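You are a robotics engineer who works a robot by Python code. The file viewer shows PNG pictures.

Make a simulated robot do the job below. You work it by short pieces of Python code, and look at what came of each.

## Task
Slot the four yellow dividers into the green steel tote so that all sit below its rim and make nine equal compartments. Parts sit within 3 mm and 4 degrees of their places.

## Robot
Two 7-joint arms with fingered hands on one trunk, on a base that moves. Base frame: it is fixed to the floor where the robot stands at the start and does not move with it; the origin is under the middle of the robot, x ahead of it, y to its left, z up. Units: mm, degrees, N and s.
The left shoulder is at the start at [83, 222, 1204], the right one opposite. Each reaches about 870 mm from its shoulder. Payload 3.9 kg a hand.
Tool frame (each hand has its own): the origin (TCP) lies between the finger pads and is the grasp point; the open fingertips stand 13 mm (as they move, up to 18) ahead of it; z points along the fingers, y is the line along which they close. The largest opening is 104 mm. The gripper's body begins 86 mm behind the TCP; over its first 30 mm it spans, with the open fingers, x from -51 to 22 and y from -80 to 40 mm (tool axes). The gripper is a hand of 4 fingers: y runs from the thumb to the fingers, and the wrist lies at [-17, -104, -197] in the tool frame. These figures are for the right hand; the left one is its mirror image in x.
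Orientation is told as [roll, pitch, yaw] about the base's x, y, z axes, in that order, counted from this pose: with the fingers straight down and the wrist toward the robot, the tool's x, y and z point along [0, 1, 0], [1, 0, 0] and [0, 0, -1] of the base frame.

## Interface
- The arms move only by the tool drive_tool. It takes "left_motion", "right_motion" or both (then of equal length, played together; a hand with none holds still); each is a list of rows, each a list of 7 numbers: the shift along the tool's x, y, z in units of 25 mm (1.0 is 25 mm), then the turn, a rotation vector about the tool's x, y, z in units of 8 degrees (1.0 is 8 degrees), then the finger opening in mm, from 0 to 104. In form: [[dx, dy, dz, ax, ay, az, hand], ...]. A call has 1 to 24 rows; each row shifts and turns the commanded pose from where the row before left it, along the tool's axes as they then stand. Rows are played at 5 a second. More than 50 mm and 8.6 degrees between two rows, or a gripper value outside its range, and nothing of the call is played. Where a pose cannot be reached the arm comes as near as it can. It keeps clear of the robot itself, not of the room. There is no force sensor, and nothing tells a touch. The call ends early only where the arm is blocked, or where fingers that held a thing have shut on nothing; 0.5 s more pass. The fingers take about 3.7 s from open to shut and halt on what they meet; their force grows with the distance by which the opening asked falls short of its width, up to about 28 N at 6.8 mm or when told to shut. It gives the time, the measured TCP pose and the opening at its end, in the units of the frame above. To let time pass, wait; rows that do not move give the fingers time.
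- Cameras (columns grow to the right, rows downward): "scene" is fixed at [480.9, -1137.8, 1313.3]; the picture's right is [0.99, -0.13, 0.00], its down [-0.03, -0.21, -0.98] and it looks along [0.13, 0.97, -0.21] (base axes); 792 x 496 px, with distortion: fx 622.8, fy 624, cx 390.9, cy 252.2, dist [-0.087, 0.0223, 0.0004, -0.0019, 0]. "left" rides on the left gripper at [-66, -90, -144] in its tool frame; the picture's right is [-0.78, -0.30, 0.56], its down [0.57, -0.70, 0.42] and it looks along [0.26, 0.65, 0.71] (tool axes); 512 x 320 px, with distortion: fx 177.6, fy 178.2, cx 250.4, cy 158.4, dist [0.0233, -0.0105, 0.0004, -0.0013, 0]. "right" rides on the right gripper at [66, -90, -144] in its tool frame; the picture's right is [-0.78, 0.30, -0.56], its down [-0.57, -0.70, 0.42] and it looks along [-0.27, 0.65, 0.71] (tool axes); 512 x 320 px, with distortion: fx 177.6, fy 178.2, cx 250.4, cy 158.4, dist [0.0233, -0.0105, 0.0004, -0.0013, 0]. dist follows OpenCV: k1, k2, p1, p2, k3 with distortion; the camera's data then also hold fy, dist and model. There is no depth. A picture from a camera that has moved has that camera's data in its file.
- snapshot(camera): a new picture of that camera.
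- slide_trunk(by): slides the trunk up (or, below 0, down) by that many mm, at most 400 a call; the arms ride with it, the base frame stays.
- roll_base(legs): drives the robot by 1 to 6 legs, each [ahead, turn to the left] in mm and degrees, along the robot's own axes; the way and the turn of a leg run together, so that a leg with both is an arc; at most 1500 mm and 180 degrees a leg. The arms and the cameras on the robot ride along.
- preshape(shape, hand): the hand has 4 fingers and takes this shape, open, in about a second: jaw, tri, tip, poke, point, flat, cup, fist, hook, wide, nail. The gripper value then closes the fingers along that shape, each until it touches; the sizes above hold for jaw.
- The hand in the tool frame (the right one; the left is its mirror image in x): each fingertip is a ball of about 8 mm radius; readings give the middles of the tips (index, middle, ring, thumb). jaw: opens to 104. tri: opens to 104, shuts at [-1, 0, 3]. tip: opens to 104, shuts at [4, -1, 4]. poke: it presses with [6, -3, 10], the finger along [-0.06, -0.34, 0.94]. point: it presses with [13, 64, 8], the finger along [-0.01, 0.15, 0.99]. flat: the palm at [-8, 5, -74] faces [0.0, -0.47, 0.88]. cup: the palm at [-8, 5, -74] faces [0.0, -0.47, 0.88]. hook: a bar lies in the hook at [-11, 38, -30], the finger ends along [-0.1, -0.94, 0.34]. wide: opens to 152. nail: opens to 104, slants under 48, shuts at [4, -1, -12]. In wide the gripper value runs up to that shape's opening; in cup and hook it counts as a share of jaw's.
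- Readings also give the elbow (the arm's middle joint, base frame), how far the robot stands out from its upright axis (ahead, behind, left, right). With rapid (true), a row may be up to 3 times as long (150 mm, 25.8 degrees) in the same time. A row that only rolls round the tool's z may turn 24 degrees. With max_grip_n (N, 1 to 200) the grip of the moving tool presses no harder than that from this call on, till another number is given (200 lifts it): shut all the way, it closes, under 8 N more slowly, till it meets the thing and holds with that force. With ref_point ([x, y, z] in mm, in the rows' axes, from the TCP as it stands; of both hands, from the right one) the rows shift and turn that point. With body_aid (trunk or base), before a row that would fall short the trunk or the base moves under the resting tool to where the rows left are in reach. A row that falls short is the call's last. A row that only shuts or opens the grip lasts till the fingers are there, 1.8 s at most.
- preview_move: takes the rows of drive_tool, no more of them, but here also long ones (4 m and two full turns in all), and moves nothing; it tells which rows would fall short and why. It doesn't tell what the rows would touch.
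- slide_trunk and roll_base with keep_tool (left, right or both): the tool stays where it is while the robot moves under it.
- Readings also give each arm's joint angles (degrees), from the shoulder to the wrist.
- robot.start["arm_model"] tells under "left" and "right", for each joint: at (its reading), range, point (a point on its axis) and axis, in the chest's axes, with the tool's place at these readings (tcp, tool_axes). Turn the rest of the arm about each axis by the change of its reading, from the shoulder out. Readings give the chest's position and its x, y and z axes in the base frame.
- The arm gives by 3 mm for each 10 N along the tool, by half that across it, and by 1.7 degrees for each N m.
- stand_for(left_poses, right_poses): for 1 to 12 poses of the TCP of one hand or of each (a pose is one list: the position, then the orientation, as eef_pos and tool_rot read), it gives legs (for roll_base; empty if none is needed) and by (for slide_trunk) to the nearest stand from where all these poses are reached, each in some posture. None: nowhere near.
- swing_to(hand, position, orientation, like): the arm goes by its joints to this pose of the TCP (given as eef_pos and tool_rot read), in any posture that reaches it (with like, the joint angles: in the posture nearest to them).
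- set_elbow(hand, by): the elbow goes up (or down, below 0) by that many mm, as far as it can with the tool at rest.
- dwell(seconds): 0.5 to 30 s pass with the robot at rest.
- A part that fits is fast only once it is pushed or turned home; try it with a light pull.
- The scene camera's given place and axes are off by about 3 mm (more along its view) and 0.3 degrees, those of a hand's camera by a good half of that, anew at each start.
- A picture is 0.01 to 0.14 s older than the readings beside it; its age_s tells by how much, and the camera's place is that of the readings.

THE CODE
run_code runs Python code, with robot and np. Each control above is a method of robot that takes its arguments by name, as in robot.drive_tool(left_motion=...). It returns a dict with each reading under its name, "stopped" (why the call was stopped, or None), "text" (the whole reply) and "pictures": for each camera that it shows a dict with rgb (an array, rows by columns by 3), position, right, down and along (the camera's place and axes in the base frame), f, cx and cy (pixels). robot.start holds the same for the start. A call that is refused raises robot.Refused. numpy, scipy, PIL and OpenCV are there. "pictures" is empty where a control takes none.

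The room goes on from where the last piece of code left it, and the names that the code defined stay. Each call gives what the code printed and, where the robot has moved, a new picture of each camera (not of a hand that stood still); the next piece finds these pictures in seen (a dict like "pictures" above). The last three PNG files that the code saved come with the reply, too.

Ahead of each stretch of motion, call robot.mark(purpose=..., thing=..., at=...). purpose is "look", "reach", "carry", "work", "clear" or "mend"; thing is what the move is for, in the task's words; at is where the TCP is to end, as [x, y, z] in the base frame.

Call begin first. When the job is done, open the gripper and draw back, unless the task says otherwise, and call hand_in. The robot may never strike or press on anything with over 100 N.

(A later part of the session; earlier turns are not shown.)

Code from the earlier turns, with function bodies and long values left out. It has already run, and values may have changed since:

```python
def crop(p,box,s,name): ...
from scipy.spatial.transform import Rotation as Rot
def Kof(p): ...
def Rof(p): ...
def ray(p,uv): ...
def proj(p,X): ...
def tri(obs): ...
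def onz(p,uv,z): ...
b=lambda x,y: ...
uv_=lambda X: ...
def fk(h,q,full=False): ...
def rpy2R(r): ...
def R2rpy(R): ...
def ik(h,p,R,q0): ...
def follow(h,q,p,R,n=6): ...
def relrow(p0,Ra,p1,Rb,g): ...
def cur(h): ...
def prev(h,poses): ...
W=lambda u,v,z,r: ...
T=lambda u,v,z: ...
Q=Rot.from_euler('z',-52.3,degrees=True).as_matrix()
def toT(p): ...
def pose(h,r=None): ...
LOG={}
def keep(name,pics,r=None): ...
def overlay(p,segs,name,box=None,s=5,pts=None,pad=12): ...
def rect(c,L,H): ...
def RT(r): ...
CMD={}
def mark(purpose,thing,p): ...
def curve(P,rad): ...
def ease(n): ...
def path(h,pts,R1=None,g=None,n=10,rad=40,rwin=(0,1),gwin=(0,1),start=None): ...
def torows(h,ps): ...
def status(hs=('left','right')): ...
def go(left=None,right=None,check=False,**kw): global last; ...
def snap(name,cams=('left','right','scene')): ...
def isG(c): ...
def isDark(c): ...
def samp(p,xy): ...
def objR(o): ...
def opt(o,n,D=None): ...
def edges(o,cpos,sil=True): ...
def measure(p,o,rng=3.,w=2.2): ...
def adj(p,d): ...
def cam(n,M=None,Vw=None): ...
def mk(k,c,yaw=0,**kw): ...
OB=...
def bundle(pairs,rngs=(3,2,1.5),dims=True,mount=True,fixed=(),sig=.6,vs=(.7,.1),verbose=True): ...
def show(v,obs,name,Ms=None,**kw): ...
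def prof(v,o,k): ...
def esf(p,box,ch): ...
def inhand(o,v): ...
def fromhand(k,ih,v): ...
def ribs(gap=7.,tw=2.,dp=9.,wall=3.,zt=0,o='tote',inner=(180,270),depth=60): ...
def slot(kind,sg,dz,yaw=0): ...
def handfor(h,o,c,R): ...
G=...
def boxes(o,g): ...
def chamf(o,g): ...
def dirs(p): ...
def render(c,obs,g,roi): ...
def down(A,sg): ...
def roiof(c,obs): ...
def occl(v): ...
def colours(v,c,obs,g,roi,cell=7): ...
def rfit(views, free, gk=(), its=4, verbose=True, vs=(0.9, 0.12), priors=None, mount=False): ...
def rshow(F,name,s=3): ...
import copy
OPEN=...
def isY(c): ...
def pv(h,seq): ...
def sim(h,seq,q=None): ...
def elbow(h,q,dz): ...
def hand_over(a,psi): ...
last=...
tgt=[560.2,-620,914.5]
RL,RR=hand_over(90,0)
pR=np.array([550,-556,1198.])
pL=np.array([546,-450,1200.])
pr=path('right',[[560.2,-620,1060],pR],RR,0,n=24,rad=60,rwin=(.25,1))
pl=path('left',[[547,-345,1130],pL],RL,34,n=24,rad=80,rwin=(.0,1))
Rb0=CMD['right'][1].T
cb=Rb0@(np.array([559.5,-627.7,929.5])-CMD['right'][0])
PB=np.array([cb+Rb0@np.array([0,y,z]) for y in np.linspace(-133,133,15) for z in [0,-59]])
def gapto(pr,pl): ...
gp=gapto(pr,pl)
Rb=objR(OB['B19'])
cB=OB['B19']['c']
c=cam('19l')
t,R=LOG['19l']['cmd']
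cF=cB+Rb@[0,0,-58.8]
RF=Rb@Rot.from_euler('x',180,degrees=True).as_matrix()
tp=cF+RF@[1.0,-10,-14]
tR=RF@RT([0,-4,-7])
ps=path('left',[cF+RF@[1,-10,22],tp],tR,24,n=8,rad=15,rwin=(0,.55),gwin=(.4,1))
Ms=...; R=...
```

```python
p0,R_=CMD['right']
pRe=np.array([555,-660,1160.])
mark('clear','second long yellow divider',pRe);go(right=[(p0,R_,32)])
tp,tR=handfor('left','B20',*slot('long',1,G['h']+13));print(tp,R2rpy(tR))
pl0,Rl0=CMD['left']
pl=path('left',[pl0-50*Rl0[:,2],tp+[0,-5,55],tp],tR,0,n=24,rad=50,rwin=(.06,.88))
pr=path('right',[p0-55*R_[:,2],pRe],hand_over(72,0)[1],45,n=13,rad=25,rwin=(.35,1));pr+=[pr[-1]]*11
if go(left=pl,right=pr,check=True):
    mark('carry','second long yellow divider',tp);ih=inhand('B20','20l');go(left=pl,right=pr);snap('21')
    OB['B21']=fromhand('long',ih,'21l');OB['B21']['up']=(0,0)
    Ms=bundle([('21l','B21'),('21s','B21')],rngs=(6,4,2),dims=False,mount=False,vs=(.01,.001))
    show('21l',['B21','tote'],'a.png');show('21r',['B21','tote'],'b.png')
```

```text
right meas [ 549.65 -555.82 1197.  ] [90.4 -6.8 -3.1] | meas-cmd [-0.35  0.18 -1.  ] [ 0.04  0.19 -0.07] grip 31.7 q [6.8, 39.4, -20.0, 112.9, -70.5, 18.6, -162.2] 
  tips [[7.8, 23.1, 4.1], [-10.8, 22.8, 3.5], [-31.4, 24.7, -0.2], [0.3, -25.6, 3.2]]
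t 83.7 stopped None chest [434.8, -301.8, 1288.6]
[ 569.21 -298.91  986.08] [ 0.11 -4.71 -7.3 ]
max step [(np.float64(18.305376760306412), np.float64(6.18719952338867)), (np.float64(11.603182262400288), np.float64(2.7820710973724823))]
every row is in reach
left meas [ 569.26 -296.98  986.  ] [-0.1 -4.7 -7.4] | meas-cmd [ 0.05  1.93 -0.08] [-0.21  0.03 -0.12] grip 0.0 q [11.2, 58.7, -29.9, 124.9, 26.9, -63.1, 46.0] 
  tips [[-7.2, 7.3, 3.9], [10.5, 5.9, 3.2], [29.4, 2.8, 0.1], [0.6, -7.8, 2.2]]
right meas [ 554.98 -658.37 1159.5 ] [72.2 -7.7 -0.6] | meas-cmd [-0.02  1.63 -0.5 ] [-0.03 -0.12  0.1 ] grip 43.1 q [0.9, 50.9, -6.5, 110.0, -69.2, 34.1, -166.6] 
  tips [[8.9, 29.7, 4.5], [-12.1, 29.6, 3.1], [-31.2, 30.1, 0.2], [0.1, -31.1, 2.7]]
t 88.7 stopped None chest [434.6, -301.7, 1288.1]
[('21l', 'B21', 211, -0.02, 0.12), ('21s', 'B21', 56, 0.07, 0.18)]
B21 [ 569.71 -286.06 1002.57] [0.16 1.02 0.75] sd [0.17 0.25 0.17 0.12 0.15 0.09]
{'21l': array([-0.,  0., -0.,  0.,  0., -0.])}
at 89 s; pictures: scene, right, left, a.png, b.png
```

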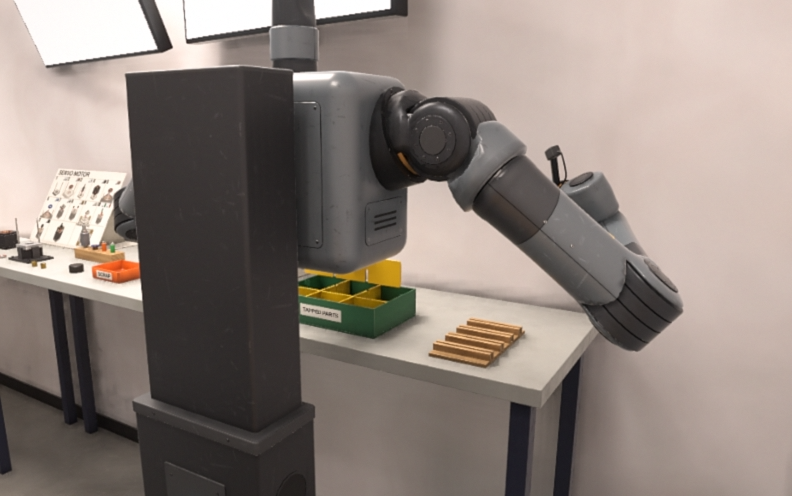

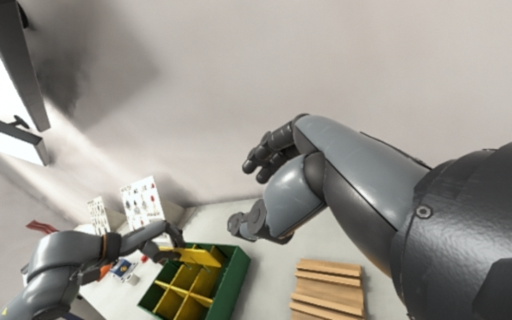

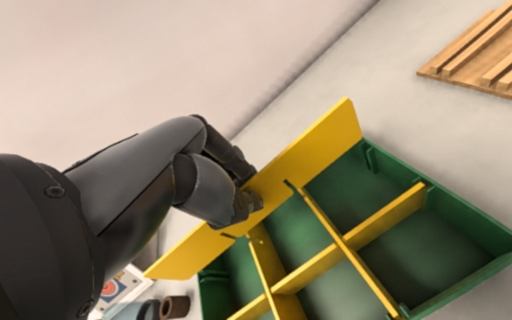

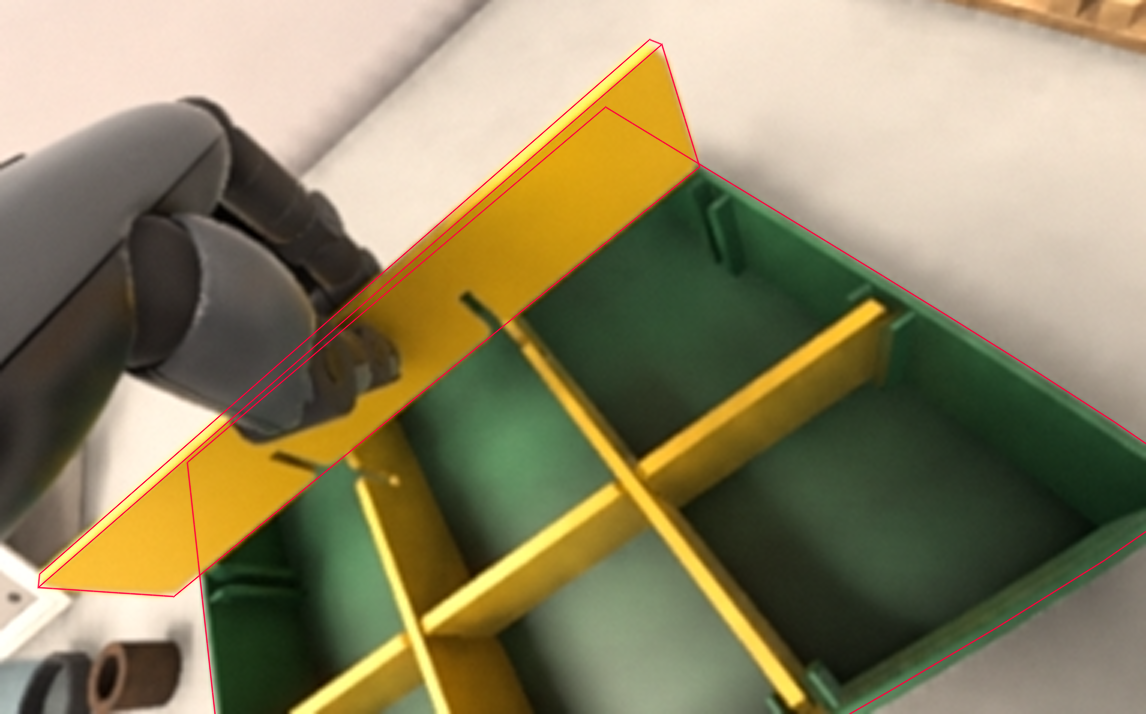

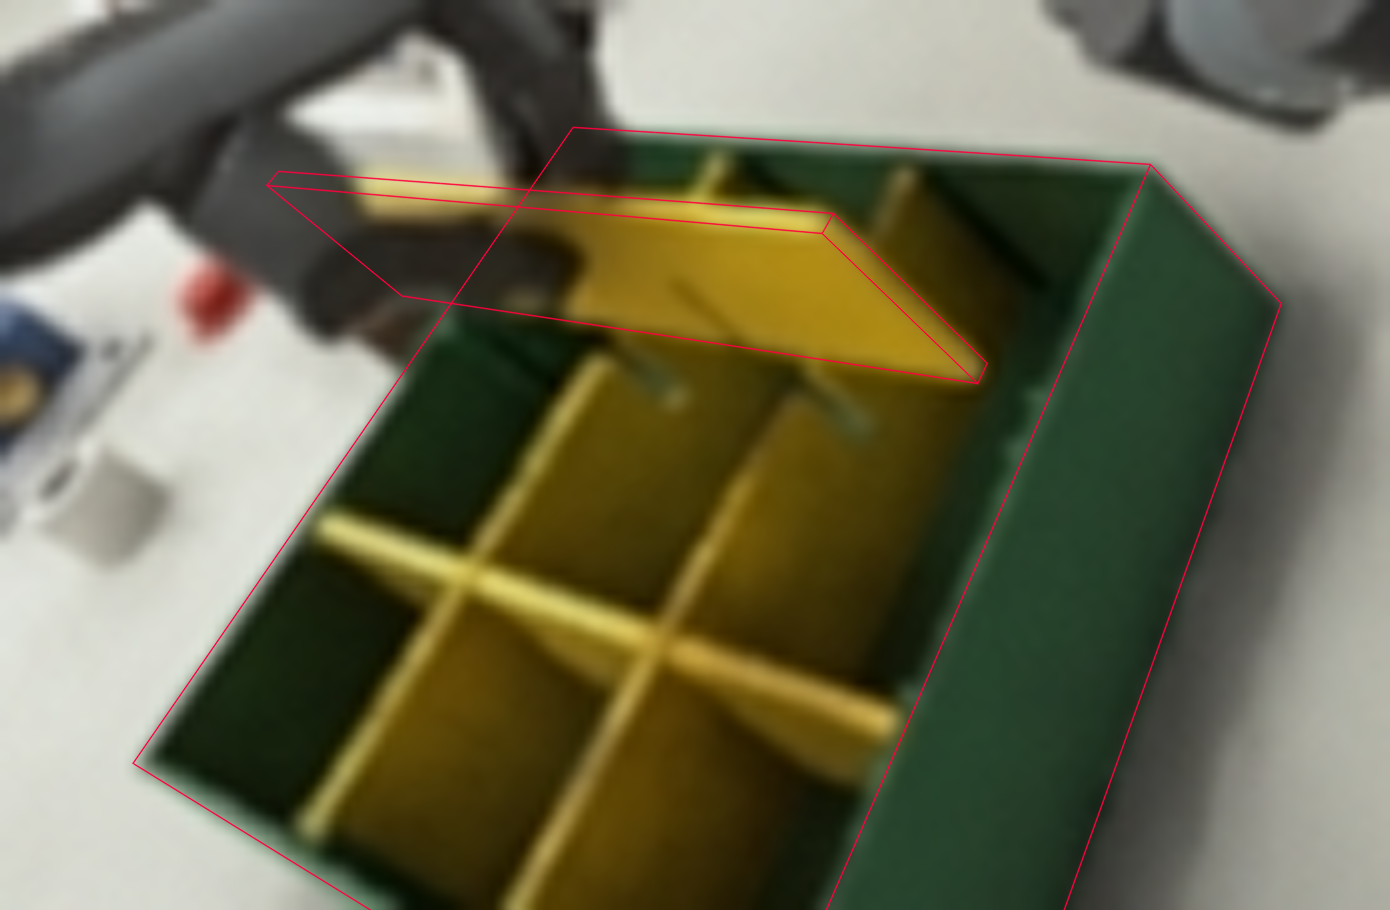

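```python
on=['tote','At','S1t','S2t','B21']
out=rfit({'21l':on,'21s':on},['S1t','S2t','B21'],its=7,verbose=False)
c_,R_=slot('long',1,G['h']+3);c_=c_+[.2,.1,0];print(c_)
tp,tR=handfor('left','B21',c_,R_);print(tp,R2rpy(tR))
if np.linalg.norm((tp-CMD['left'][0])[:2])<5:
    mark('carry','second long yellow divider',tp);go(left=path('left',[tp],tR,n=4));ih=inhand('B21','21l');snap('22')
    OB['B22']=fromhand('long',ih,'22l');OB['B22']['up']=(0,0)
    on=['tote','At','S1t','S2t','B22']
    out=rfit({'22l':on,'22s':on},['B22'],its=7,verbose=False);print(ih[0],inhand('B22','22l')[0])
    rshow(out['22l'],'a.png',2);overlay(LOG['22l'],[],'c.png',box=(135,90,420,310),s=4)
```

```text
S1t [ 539.03 -243.64  925.92] [ 0.26  0.36 90.06] sd [0.26 0.14 0.19 0.19 0.2  0.14]
S2t [ 541.03 -332.96  925.56] [  0.11   0.27 -90.16] sd [0.33 0.07 0.16 0.1  0.18 0.04]
B21 [ 569.99 -286.41 1003.07] [0.22 0.99 0.54] sd [0.09 0.12 0.1  0.06 0.07 0.04]
{'21l': array([ 0.42, -1.4 ,  0.01,  0.26,  0.11, -0.03])} 
[ 569.38 -288.74  990.27]
[ 568.75 -301.29  973.32] [ 0.04 -5.71 -7.97]
left meas [ 567.37 -300.09  973.3 ] [-0.1 -5.4 -7.8] | meas-cmd [-1.38  1.2  -0.02] [-0.09  0.33  0.16] grip 0.0 q [10.0, 57.6, -31.1, 123.9, 24.4, -60.9, 46.0] 
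  tips [[-7.2, 7.3, 3.9], [10.5, 5.9, 3.2], [29.4, 2.8, 0.1], [0.6, -7.8, 2.2]]
t 89.9 stopped None chest [434.8, -301.8, 1288.1]
B22 [ 569.14 -289.59  989.61] [-0.06  0.48  0.01] sd [0.08 0.11 0.08 0.05 0.07 0.04]
{'22l': array([ 0.65, -1.32, -0.47,  0.05,  0.02, -0.05])} 
[-17.09  35.66 169.83] [-17.2   35.61 169.84]
at 90 s; pictures: scene, left, a.png, c.png
```

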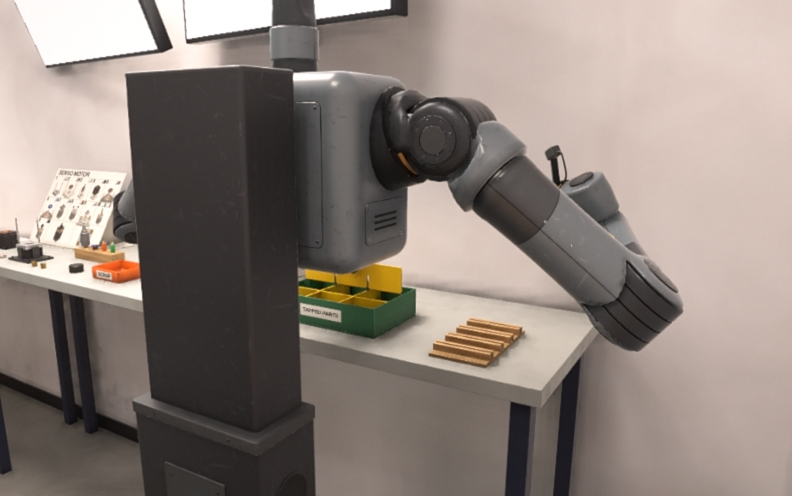

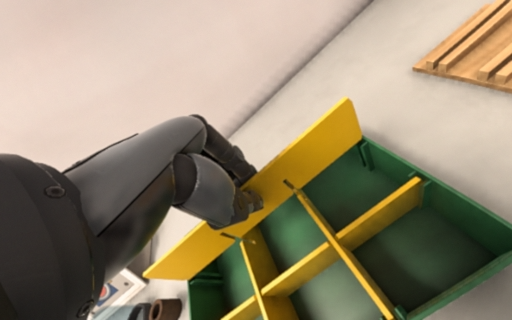

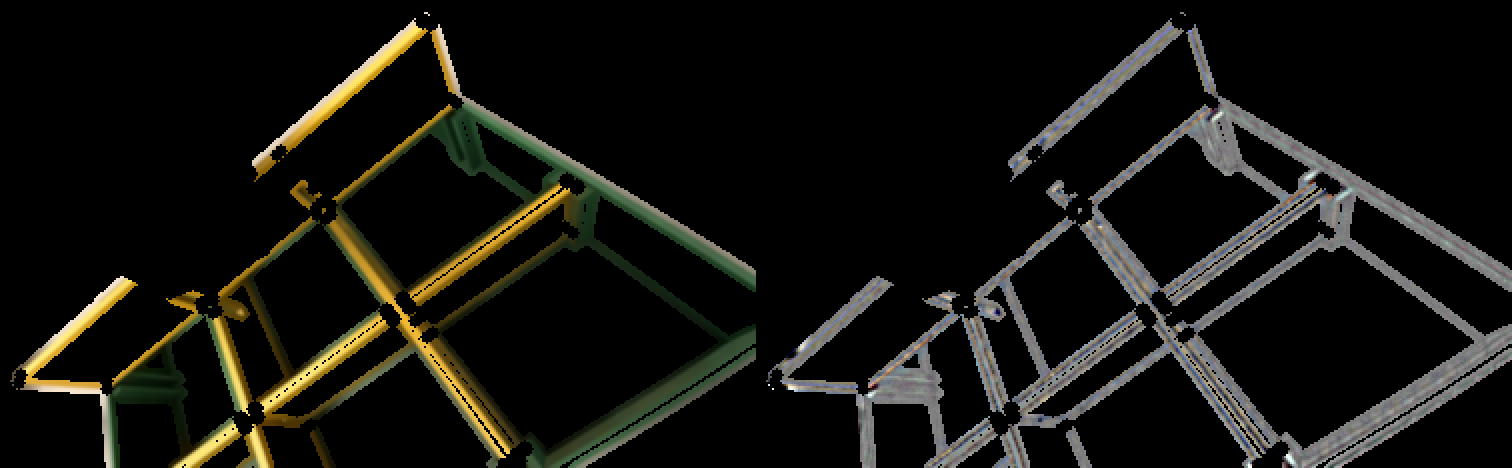

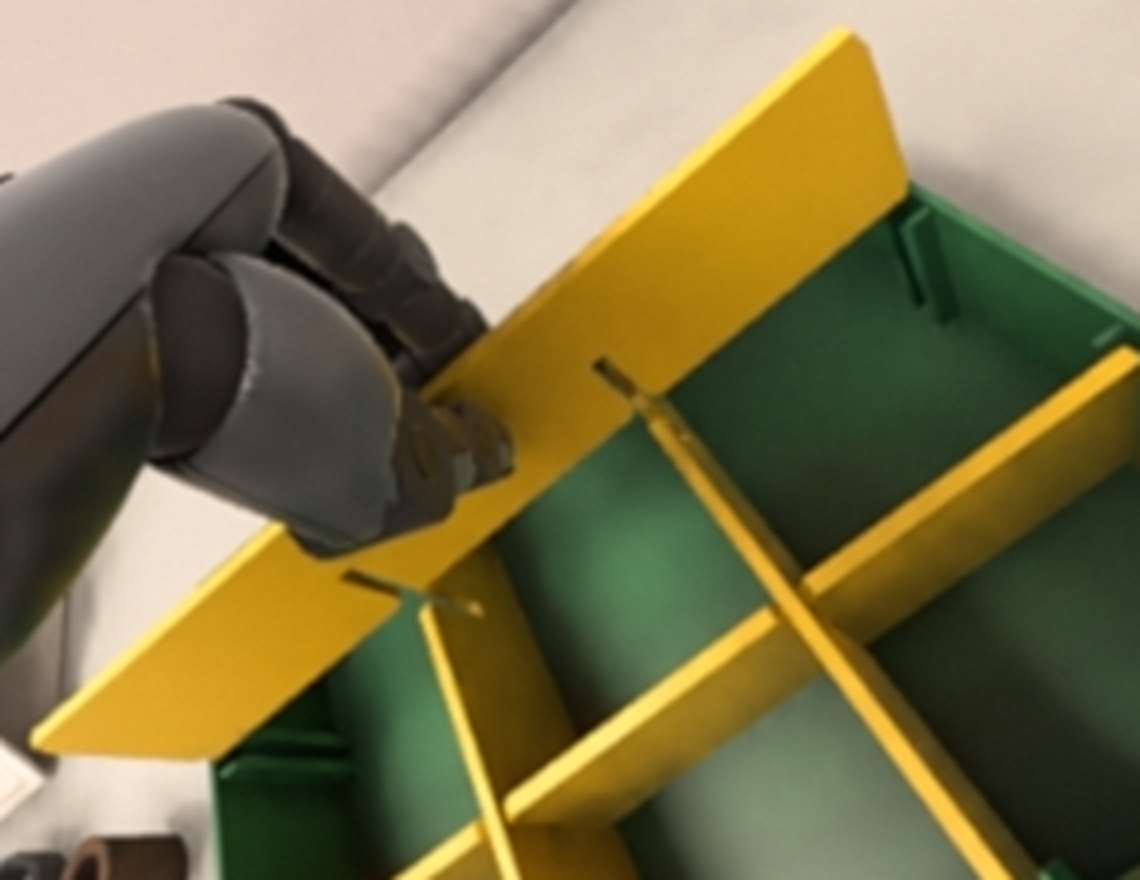

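```python
tp=CMD['left'][0]+[.5,.8,-1.5];tR=CMD['left'][1]
mark('carry','second long yellow divider',tp+[0,0,-63]);go(left=[(tp+[0,0,-d],tR,0) for d in [0,3,8,13,16]]);ih=inhand('B22','22l');snap('23')
OB['B23']=fromhand('long',ih,'23l');OB['B23']['up']=(0,0)
on=['tote','At','S1t','S2t','B23']
out=rfit({'23l':on,'23s':on},['B23'],its=8,verbose=False);print(ih[0],inhand('B23','23l')[0])
overlay(LOG['23l'],[],'c.png',box=(135,85,420,310),s=4)
```

```text
left meas [ 569.34 -299.7   957.8 ] [-0.1 -5.4 -7.8] | meas-cmd [0.09 0.79 1.98] [-0.09  0.33  0.16] grip 0.0 q [9.2, 56.4, -32.3, 122.0, 22.3, -59.0, 45.9] 
  tips [[-7.2, 7.3, 3.9], [10.5, 5.9, 3.2], [29.4, 2.8, 0.1], [0.6, -7.8, 2.2]]
t 91.3 stopped None chest [434.8, -301.7, 1288.1]
B23 [ 569.38 -289.01  972.98] [-0.18  0.22 -0.09] sd [0.09 0.14 0.09 0.06 0.07 0.05]
{'23l': array([-0.56,  0.86,  0.61, -0.25, -0.05, -0.19])} 
[-17.2   35.61 169.84] [-16.91  35.3  169.86]
at 91 s; pictures: scene, left, c.png
```

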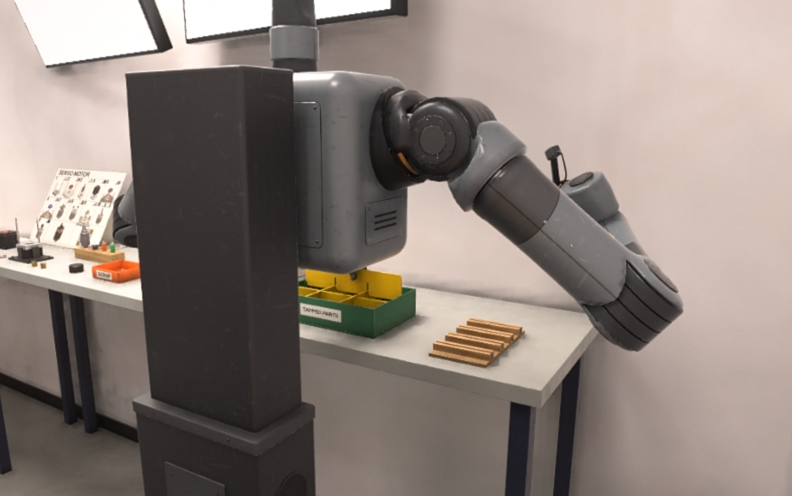

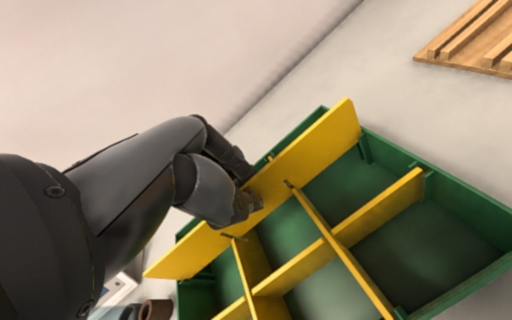

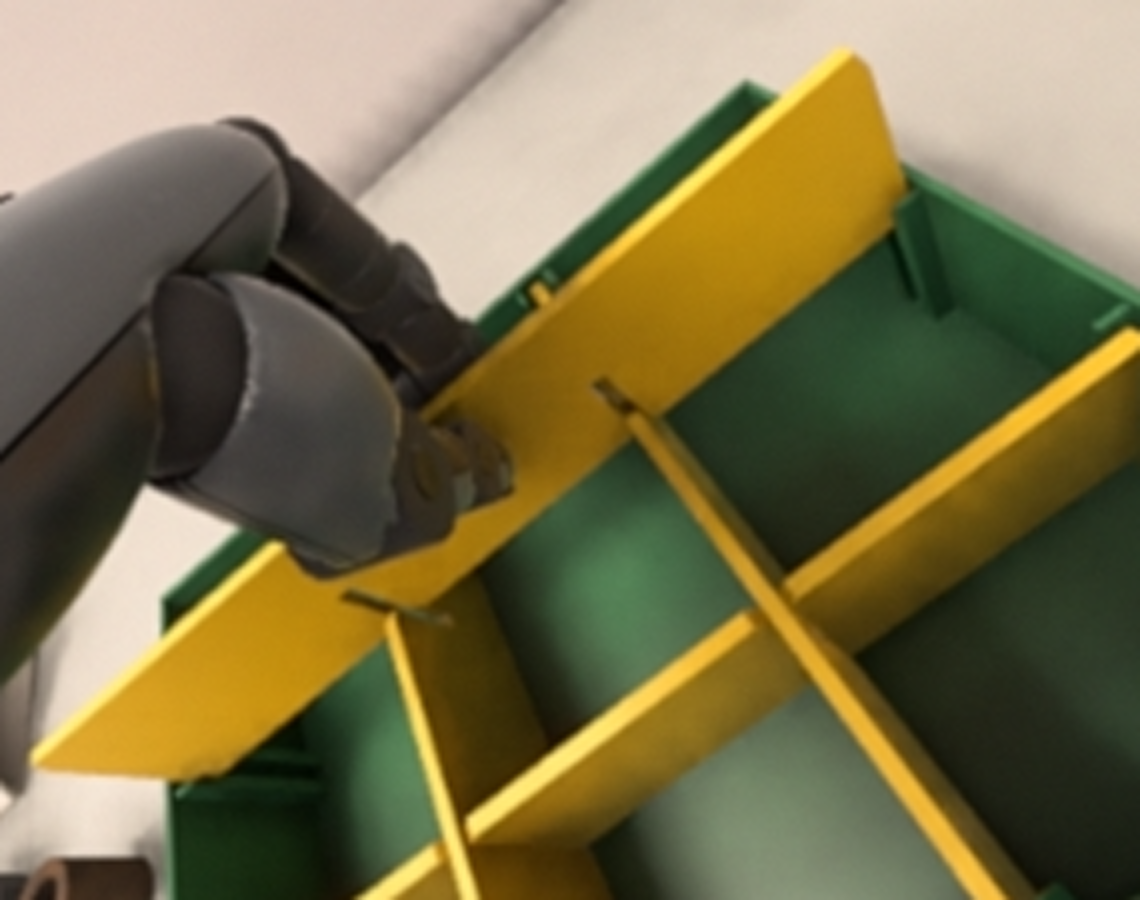

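```python
go(left=path('left',[CMD['left'][0]+[0,0.2,-48.5]],n=8));ih=inhand('B23','23l');snap('24')
OB['B24']=fromhand('long',ih,'24l');OB['B24']['up']=(0,0)
on=['tote','At','S1t','S2t','B24']
out=rfit({'24l':on,'24s':on},['B24'],its=8,verbose=False);print(ih[0],inhand('B24','24l')[0])
overlay(LOG['24l'],[],'c.png',box=(115,55,450,320),s=4)
```

```text
left meas [ 569.23 -298.9   907.4 ] [ 0.2 -5.8 -7.9] | meas-cmd [-0.02  1.39  0.08] [ 0.15 -0.11  0.09] grip 0.0 q [7.2, 52.5, -35.3, 115.9, 16.2, -53.4, 45.9] 
  tips [[-7.2, 7.3, 3.9], [10.5, 5.9, 3.2], [29.4, 2.8, 0.1], [0.6, -7.8, 2.2]]
t 93.3 stopped None chest [434.6, -302.0, 1288.1]
B24 [ 569.4  -288.34  925.84] [ 0.01 -0.63  0.07] sd [0.15 0.28 0.15 0.08 0.18 0.07]
{'24l': array([ 0.29,  0.35,  0.33, -0.16,  0.1 , -0.08])} 
[-16.91  35.3  169.86] [-17.2   35.52 169.1 ]
at 93 s; pictures: scene, left, c.png
```

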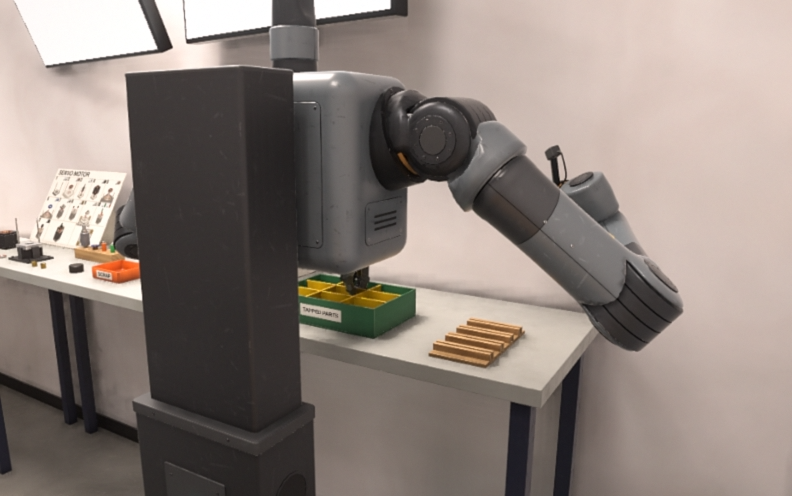

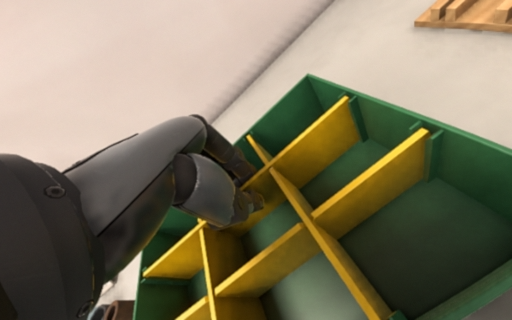

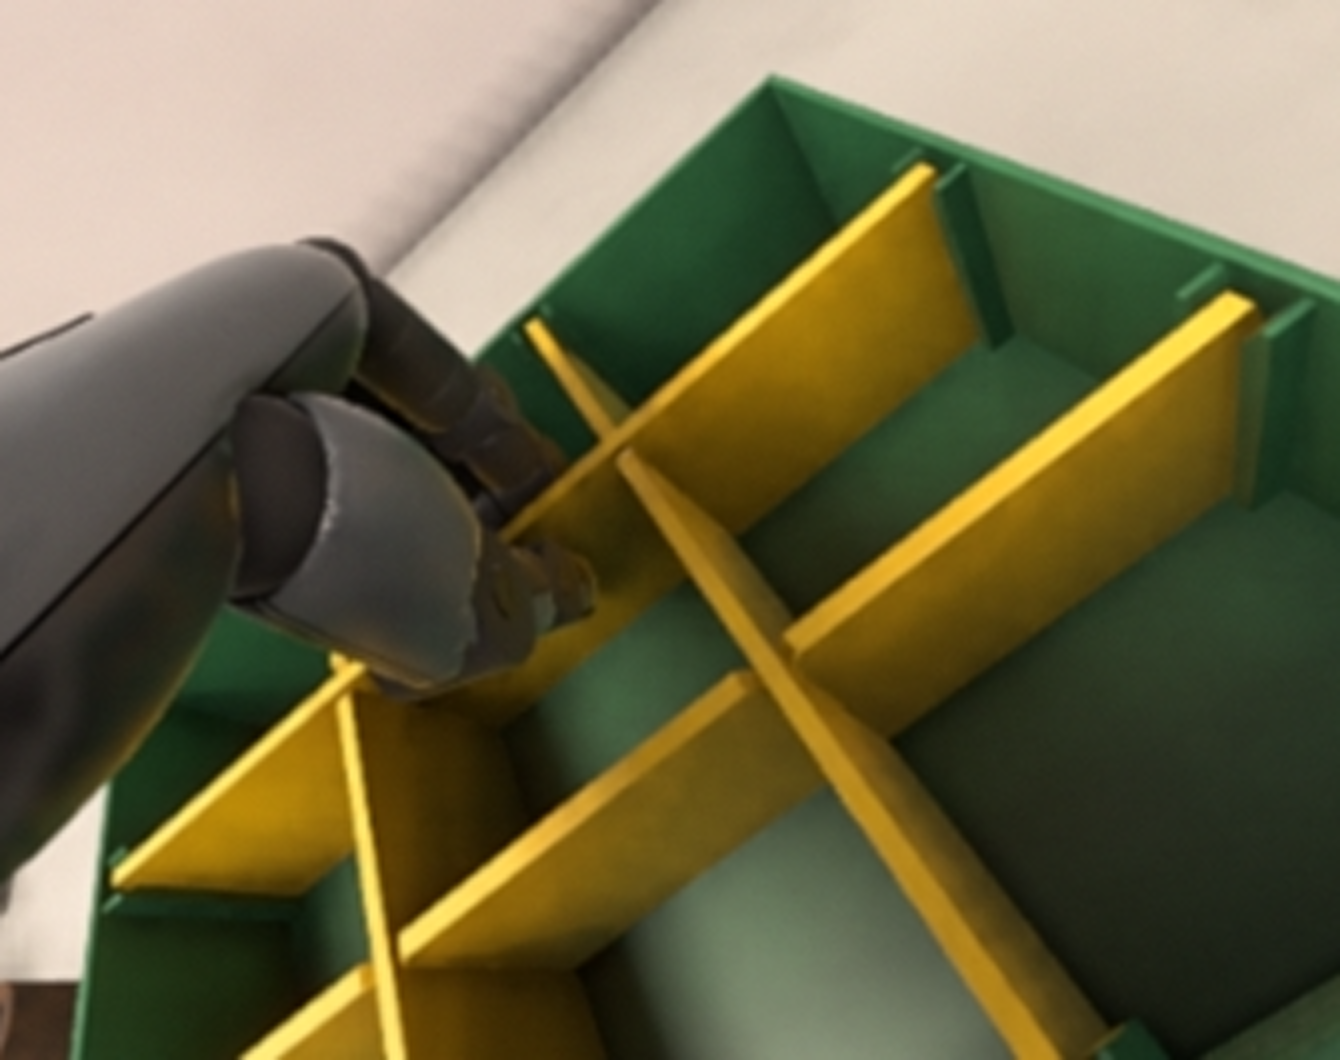

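```python
OB['Bt']=copy.deepcopy(OB['B24'])
p0=CMD['left'][0].copy();R_=CMD['left'][1];pe=[535,-230,1110]
mark('clear','second long yellow divider',pe);go(left=[(p0,R_,22)])
ps=path('left',[[p0[0],p0[1],1010],pe],RT([0,0,-8]),90,n=13,rad=45,rwin=(.35,1),gwin=(.35,1))
if go(left=ps,check=True):
    go(left=ps);snap('25');LOG['25l']['poly']=OPEN+[]
    on=['tote','At','S1t','S2t','Bt']
    out=rfit({'25l':on,'25s':on},on,its=8,verbose=False)
    t=OB['tote'];Rt=objR(t)
    for o in on[1:]: print(o,'top middle in tote axes',(OB[o]['c']-t['c'])@Rt,Rot.from_matrix(Rt.T@objR(OB[o])).as_euler('xyz',degrees=True))
    r_=roiof(cam('25l'),[t]);overlay(LOG['25l'],[],'c.png',box=tuple(r_),s=4);overlay(LOG['25r'],[],'b.png',box=(120,225,270,320),s=7)
```

```text
left meas [ 569.27 -299.12  907.2 ] [ 0.1 -5.8 -7.9] | meas-cmd [ 0.02  1.17 -0.12] [ 0.05 -0.09  0.08] grip 21.8 q [7.2, 52.5, -35.3, 115.9, 16.2, -53.4, 45.9] 
  tips [[-7.8, 19.2, 3.9], [11.1, 19.1, 3.8], [31.0, 18.8, 0.1], [0.6, -19.3, 1.7]]
t 94.7 stopped None chest [434.8, -301.8, 1288.1]
max step [(np.float64(22.740496289657496), np.float64(0.8831701472646842))]
every row is in reach
left meas [ 534.11 -230.25 1109.7 ] [-0.3  0.  -8.2] | meas-cmd [-0.89 -0.25 -0.3 ] [-0.3   0.04 -0.2 ] grip 91.1 q [5.3, 75.0, -2.6, 133.6, 58.9, -71.9, 37.7] 
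  tips [[-12.1, 51.6, 3.8], [10.6, 52.8, 3.8], [33.4, 50.6, -0.4], [1.7, -53.0, 3.0]]
t 97.7 stopped None chest [434.6, -301.8, 1289.0]
tote [ 540.07 -288.19  927.74] [ 0.   -0.01 -0.19] sd [0.34 0.24 0.15 0.03 0.03 0.08]
At [ 510.13 -289.25  925.33] [ 0.06 -0.7  -0.07] sd [0.34 1.03 0.17 0.09 0.15 0.08]
S1t [ 543.67 -243.11  925.36] [ 0.1  -0.48 89.89] sd [2.2  0.25 0.18 0.24 0.15 0.09]
S2t [ 539.2  -333.26  925.36] [ -0.09  -0.05 -90.31] sd [0.89 0.24 0.19 0.17 0.17 0.08]
Bt [ 570.94 -288.34  925.37] [ 0.08 -0.54 -0.13] sd [0.35 1.3  0.17 0.08 0.2  0.1 ]
{'25l': array([-0.79, -0.58, -0.64, -0.  ,  0.  , -0.07])} 
At top middle in tote axes [-29.94  -1.17  -2.39] [ 0.06 -0.69  0.13]
S1t top middle in tote axes [ 3.45 45.08 -2.38] [ 0.11 -0.48 90.09]
S2t top middle in tote axes [ -0.73 -45.08  -2.37] [ -0.11  -0.05 -90.12]
Bt top middle in tote axes [30.87 -0.05 -2.37] [ 0.07 -0.52  0.06]
at 98 s; pictures: scene, left, c.png, b.png
```

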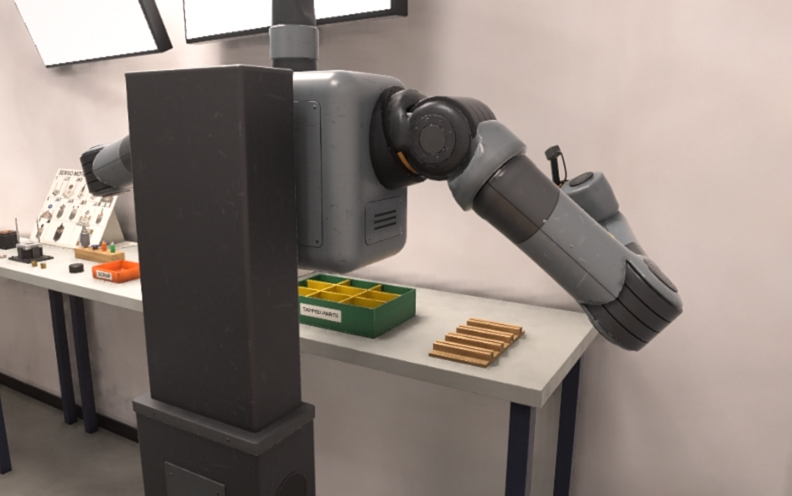

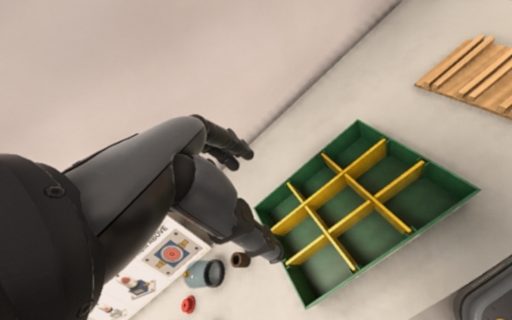

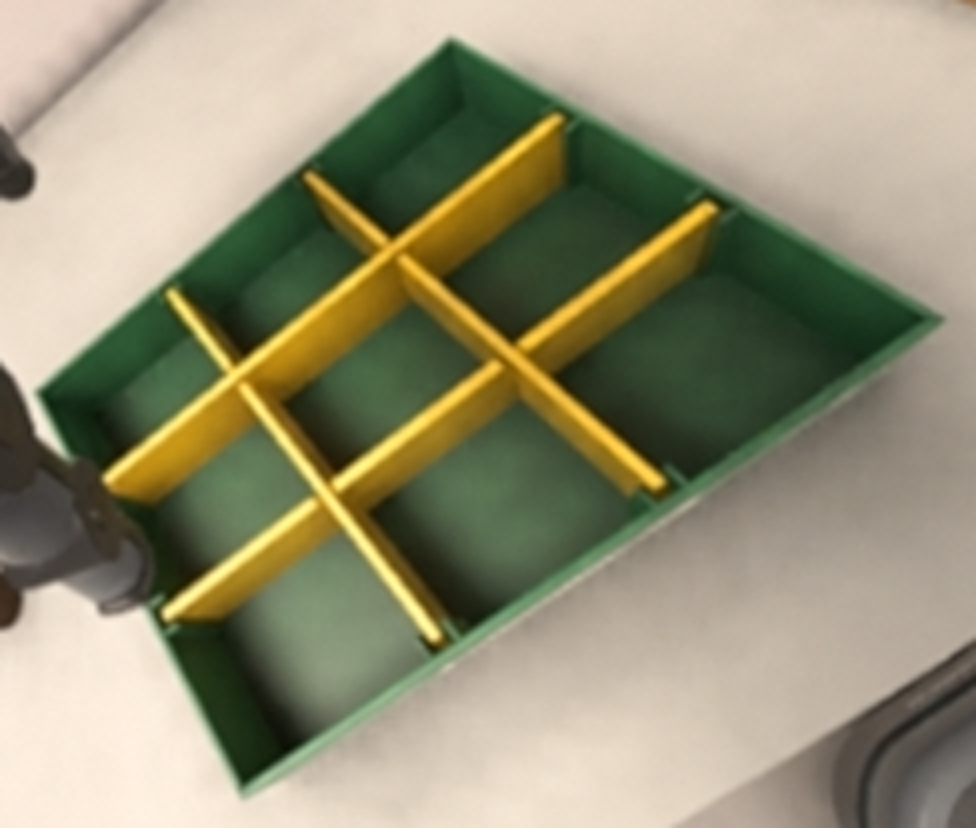

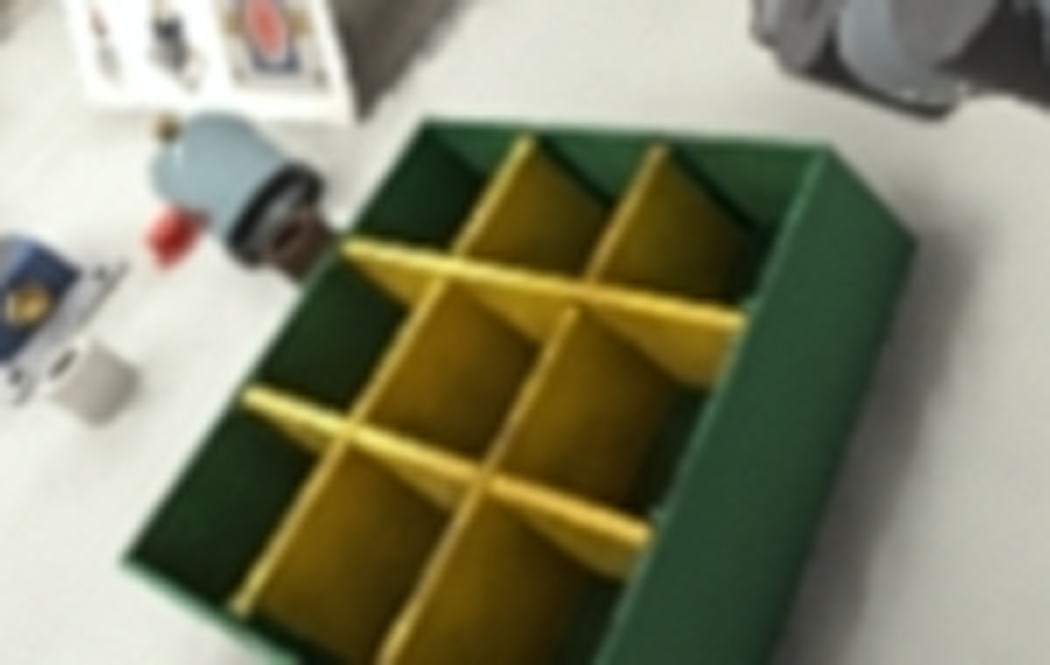

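Request:
hand_in()

```text
Handed in.
```

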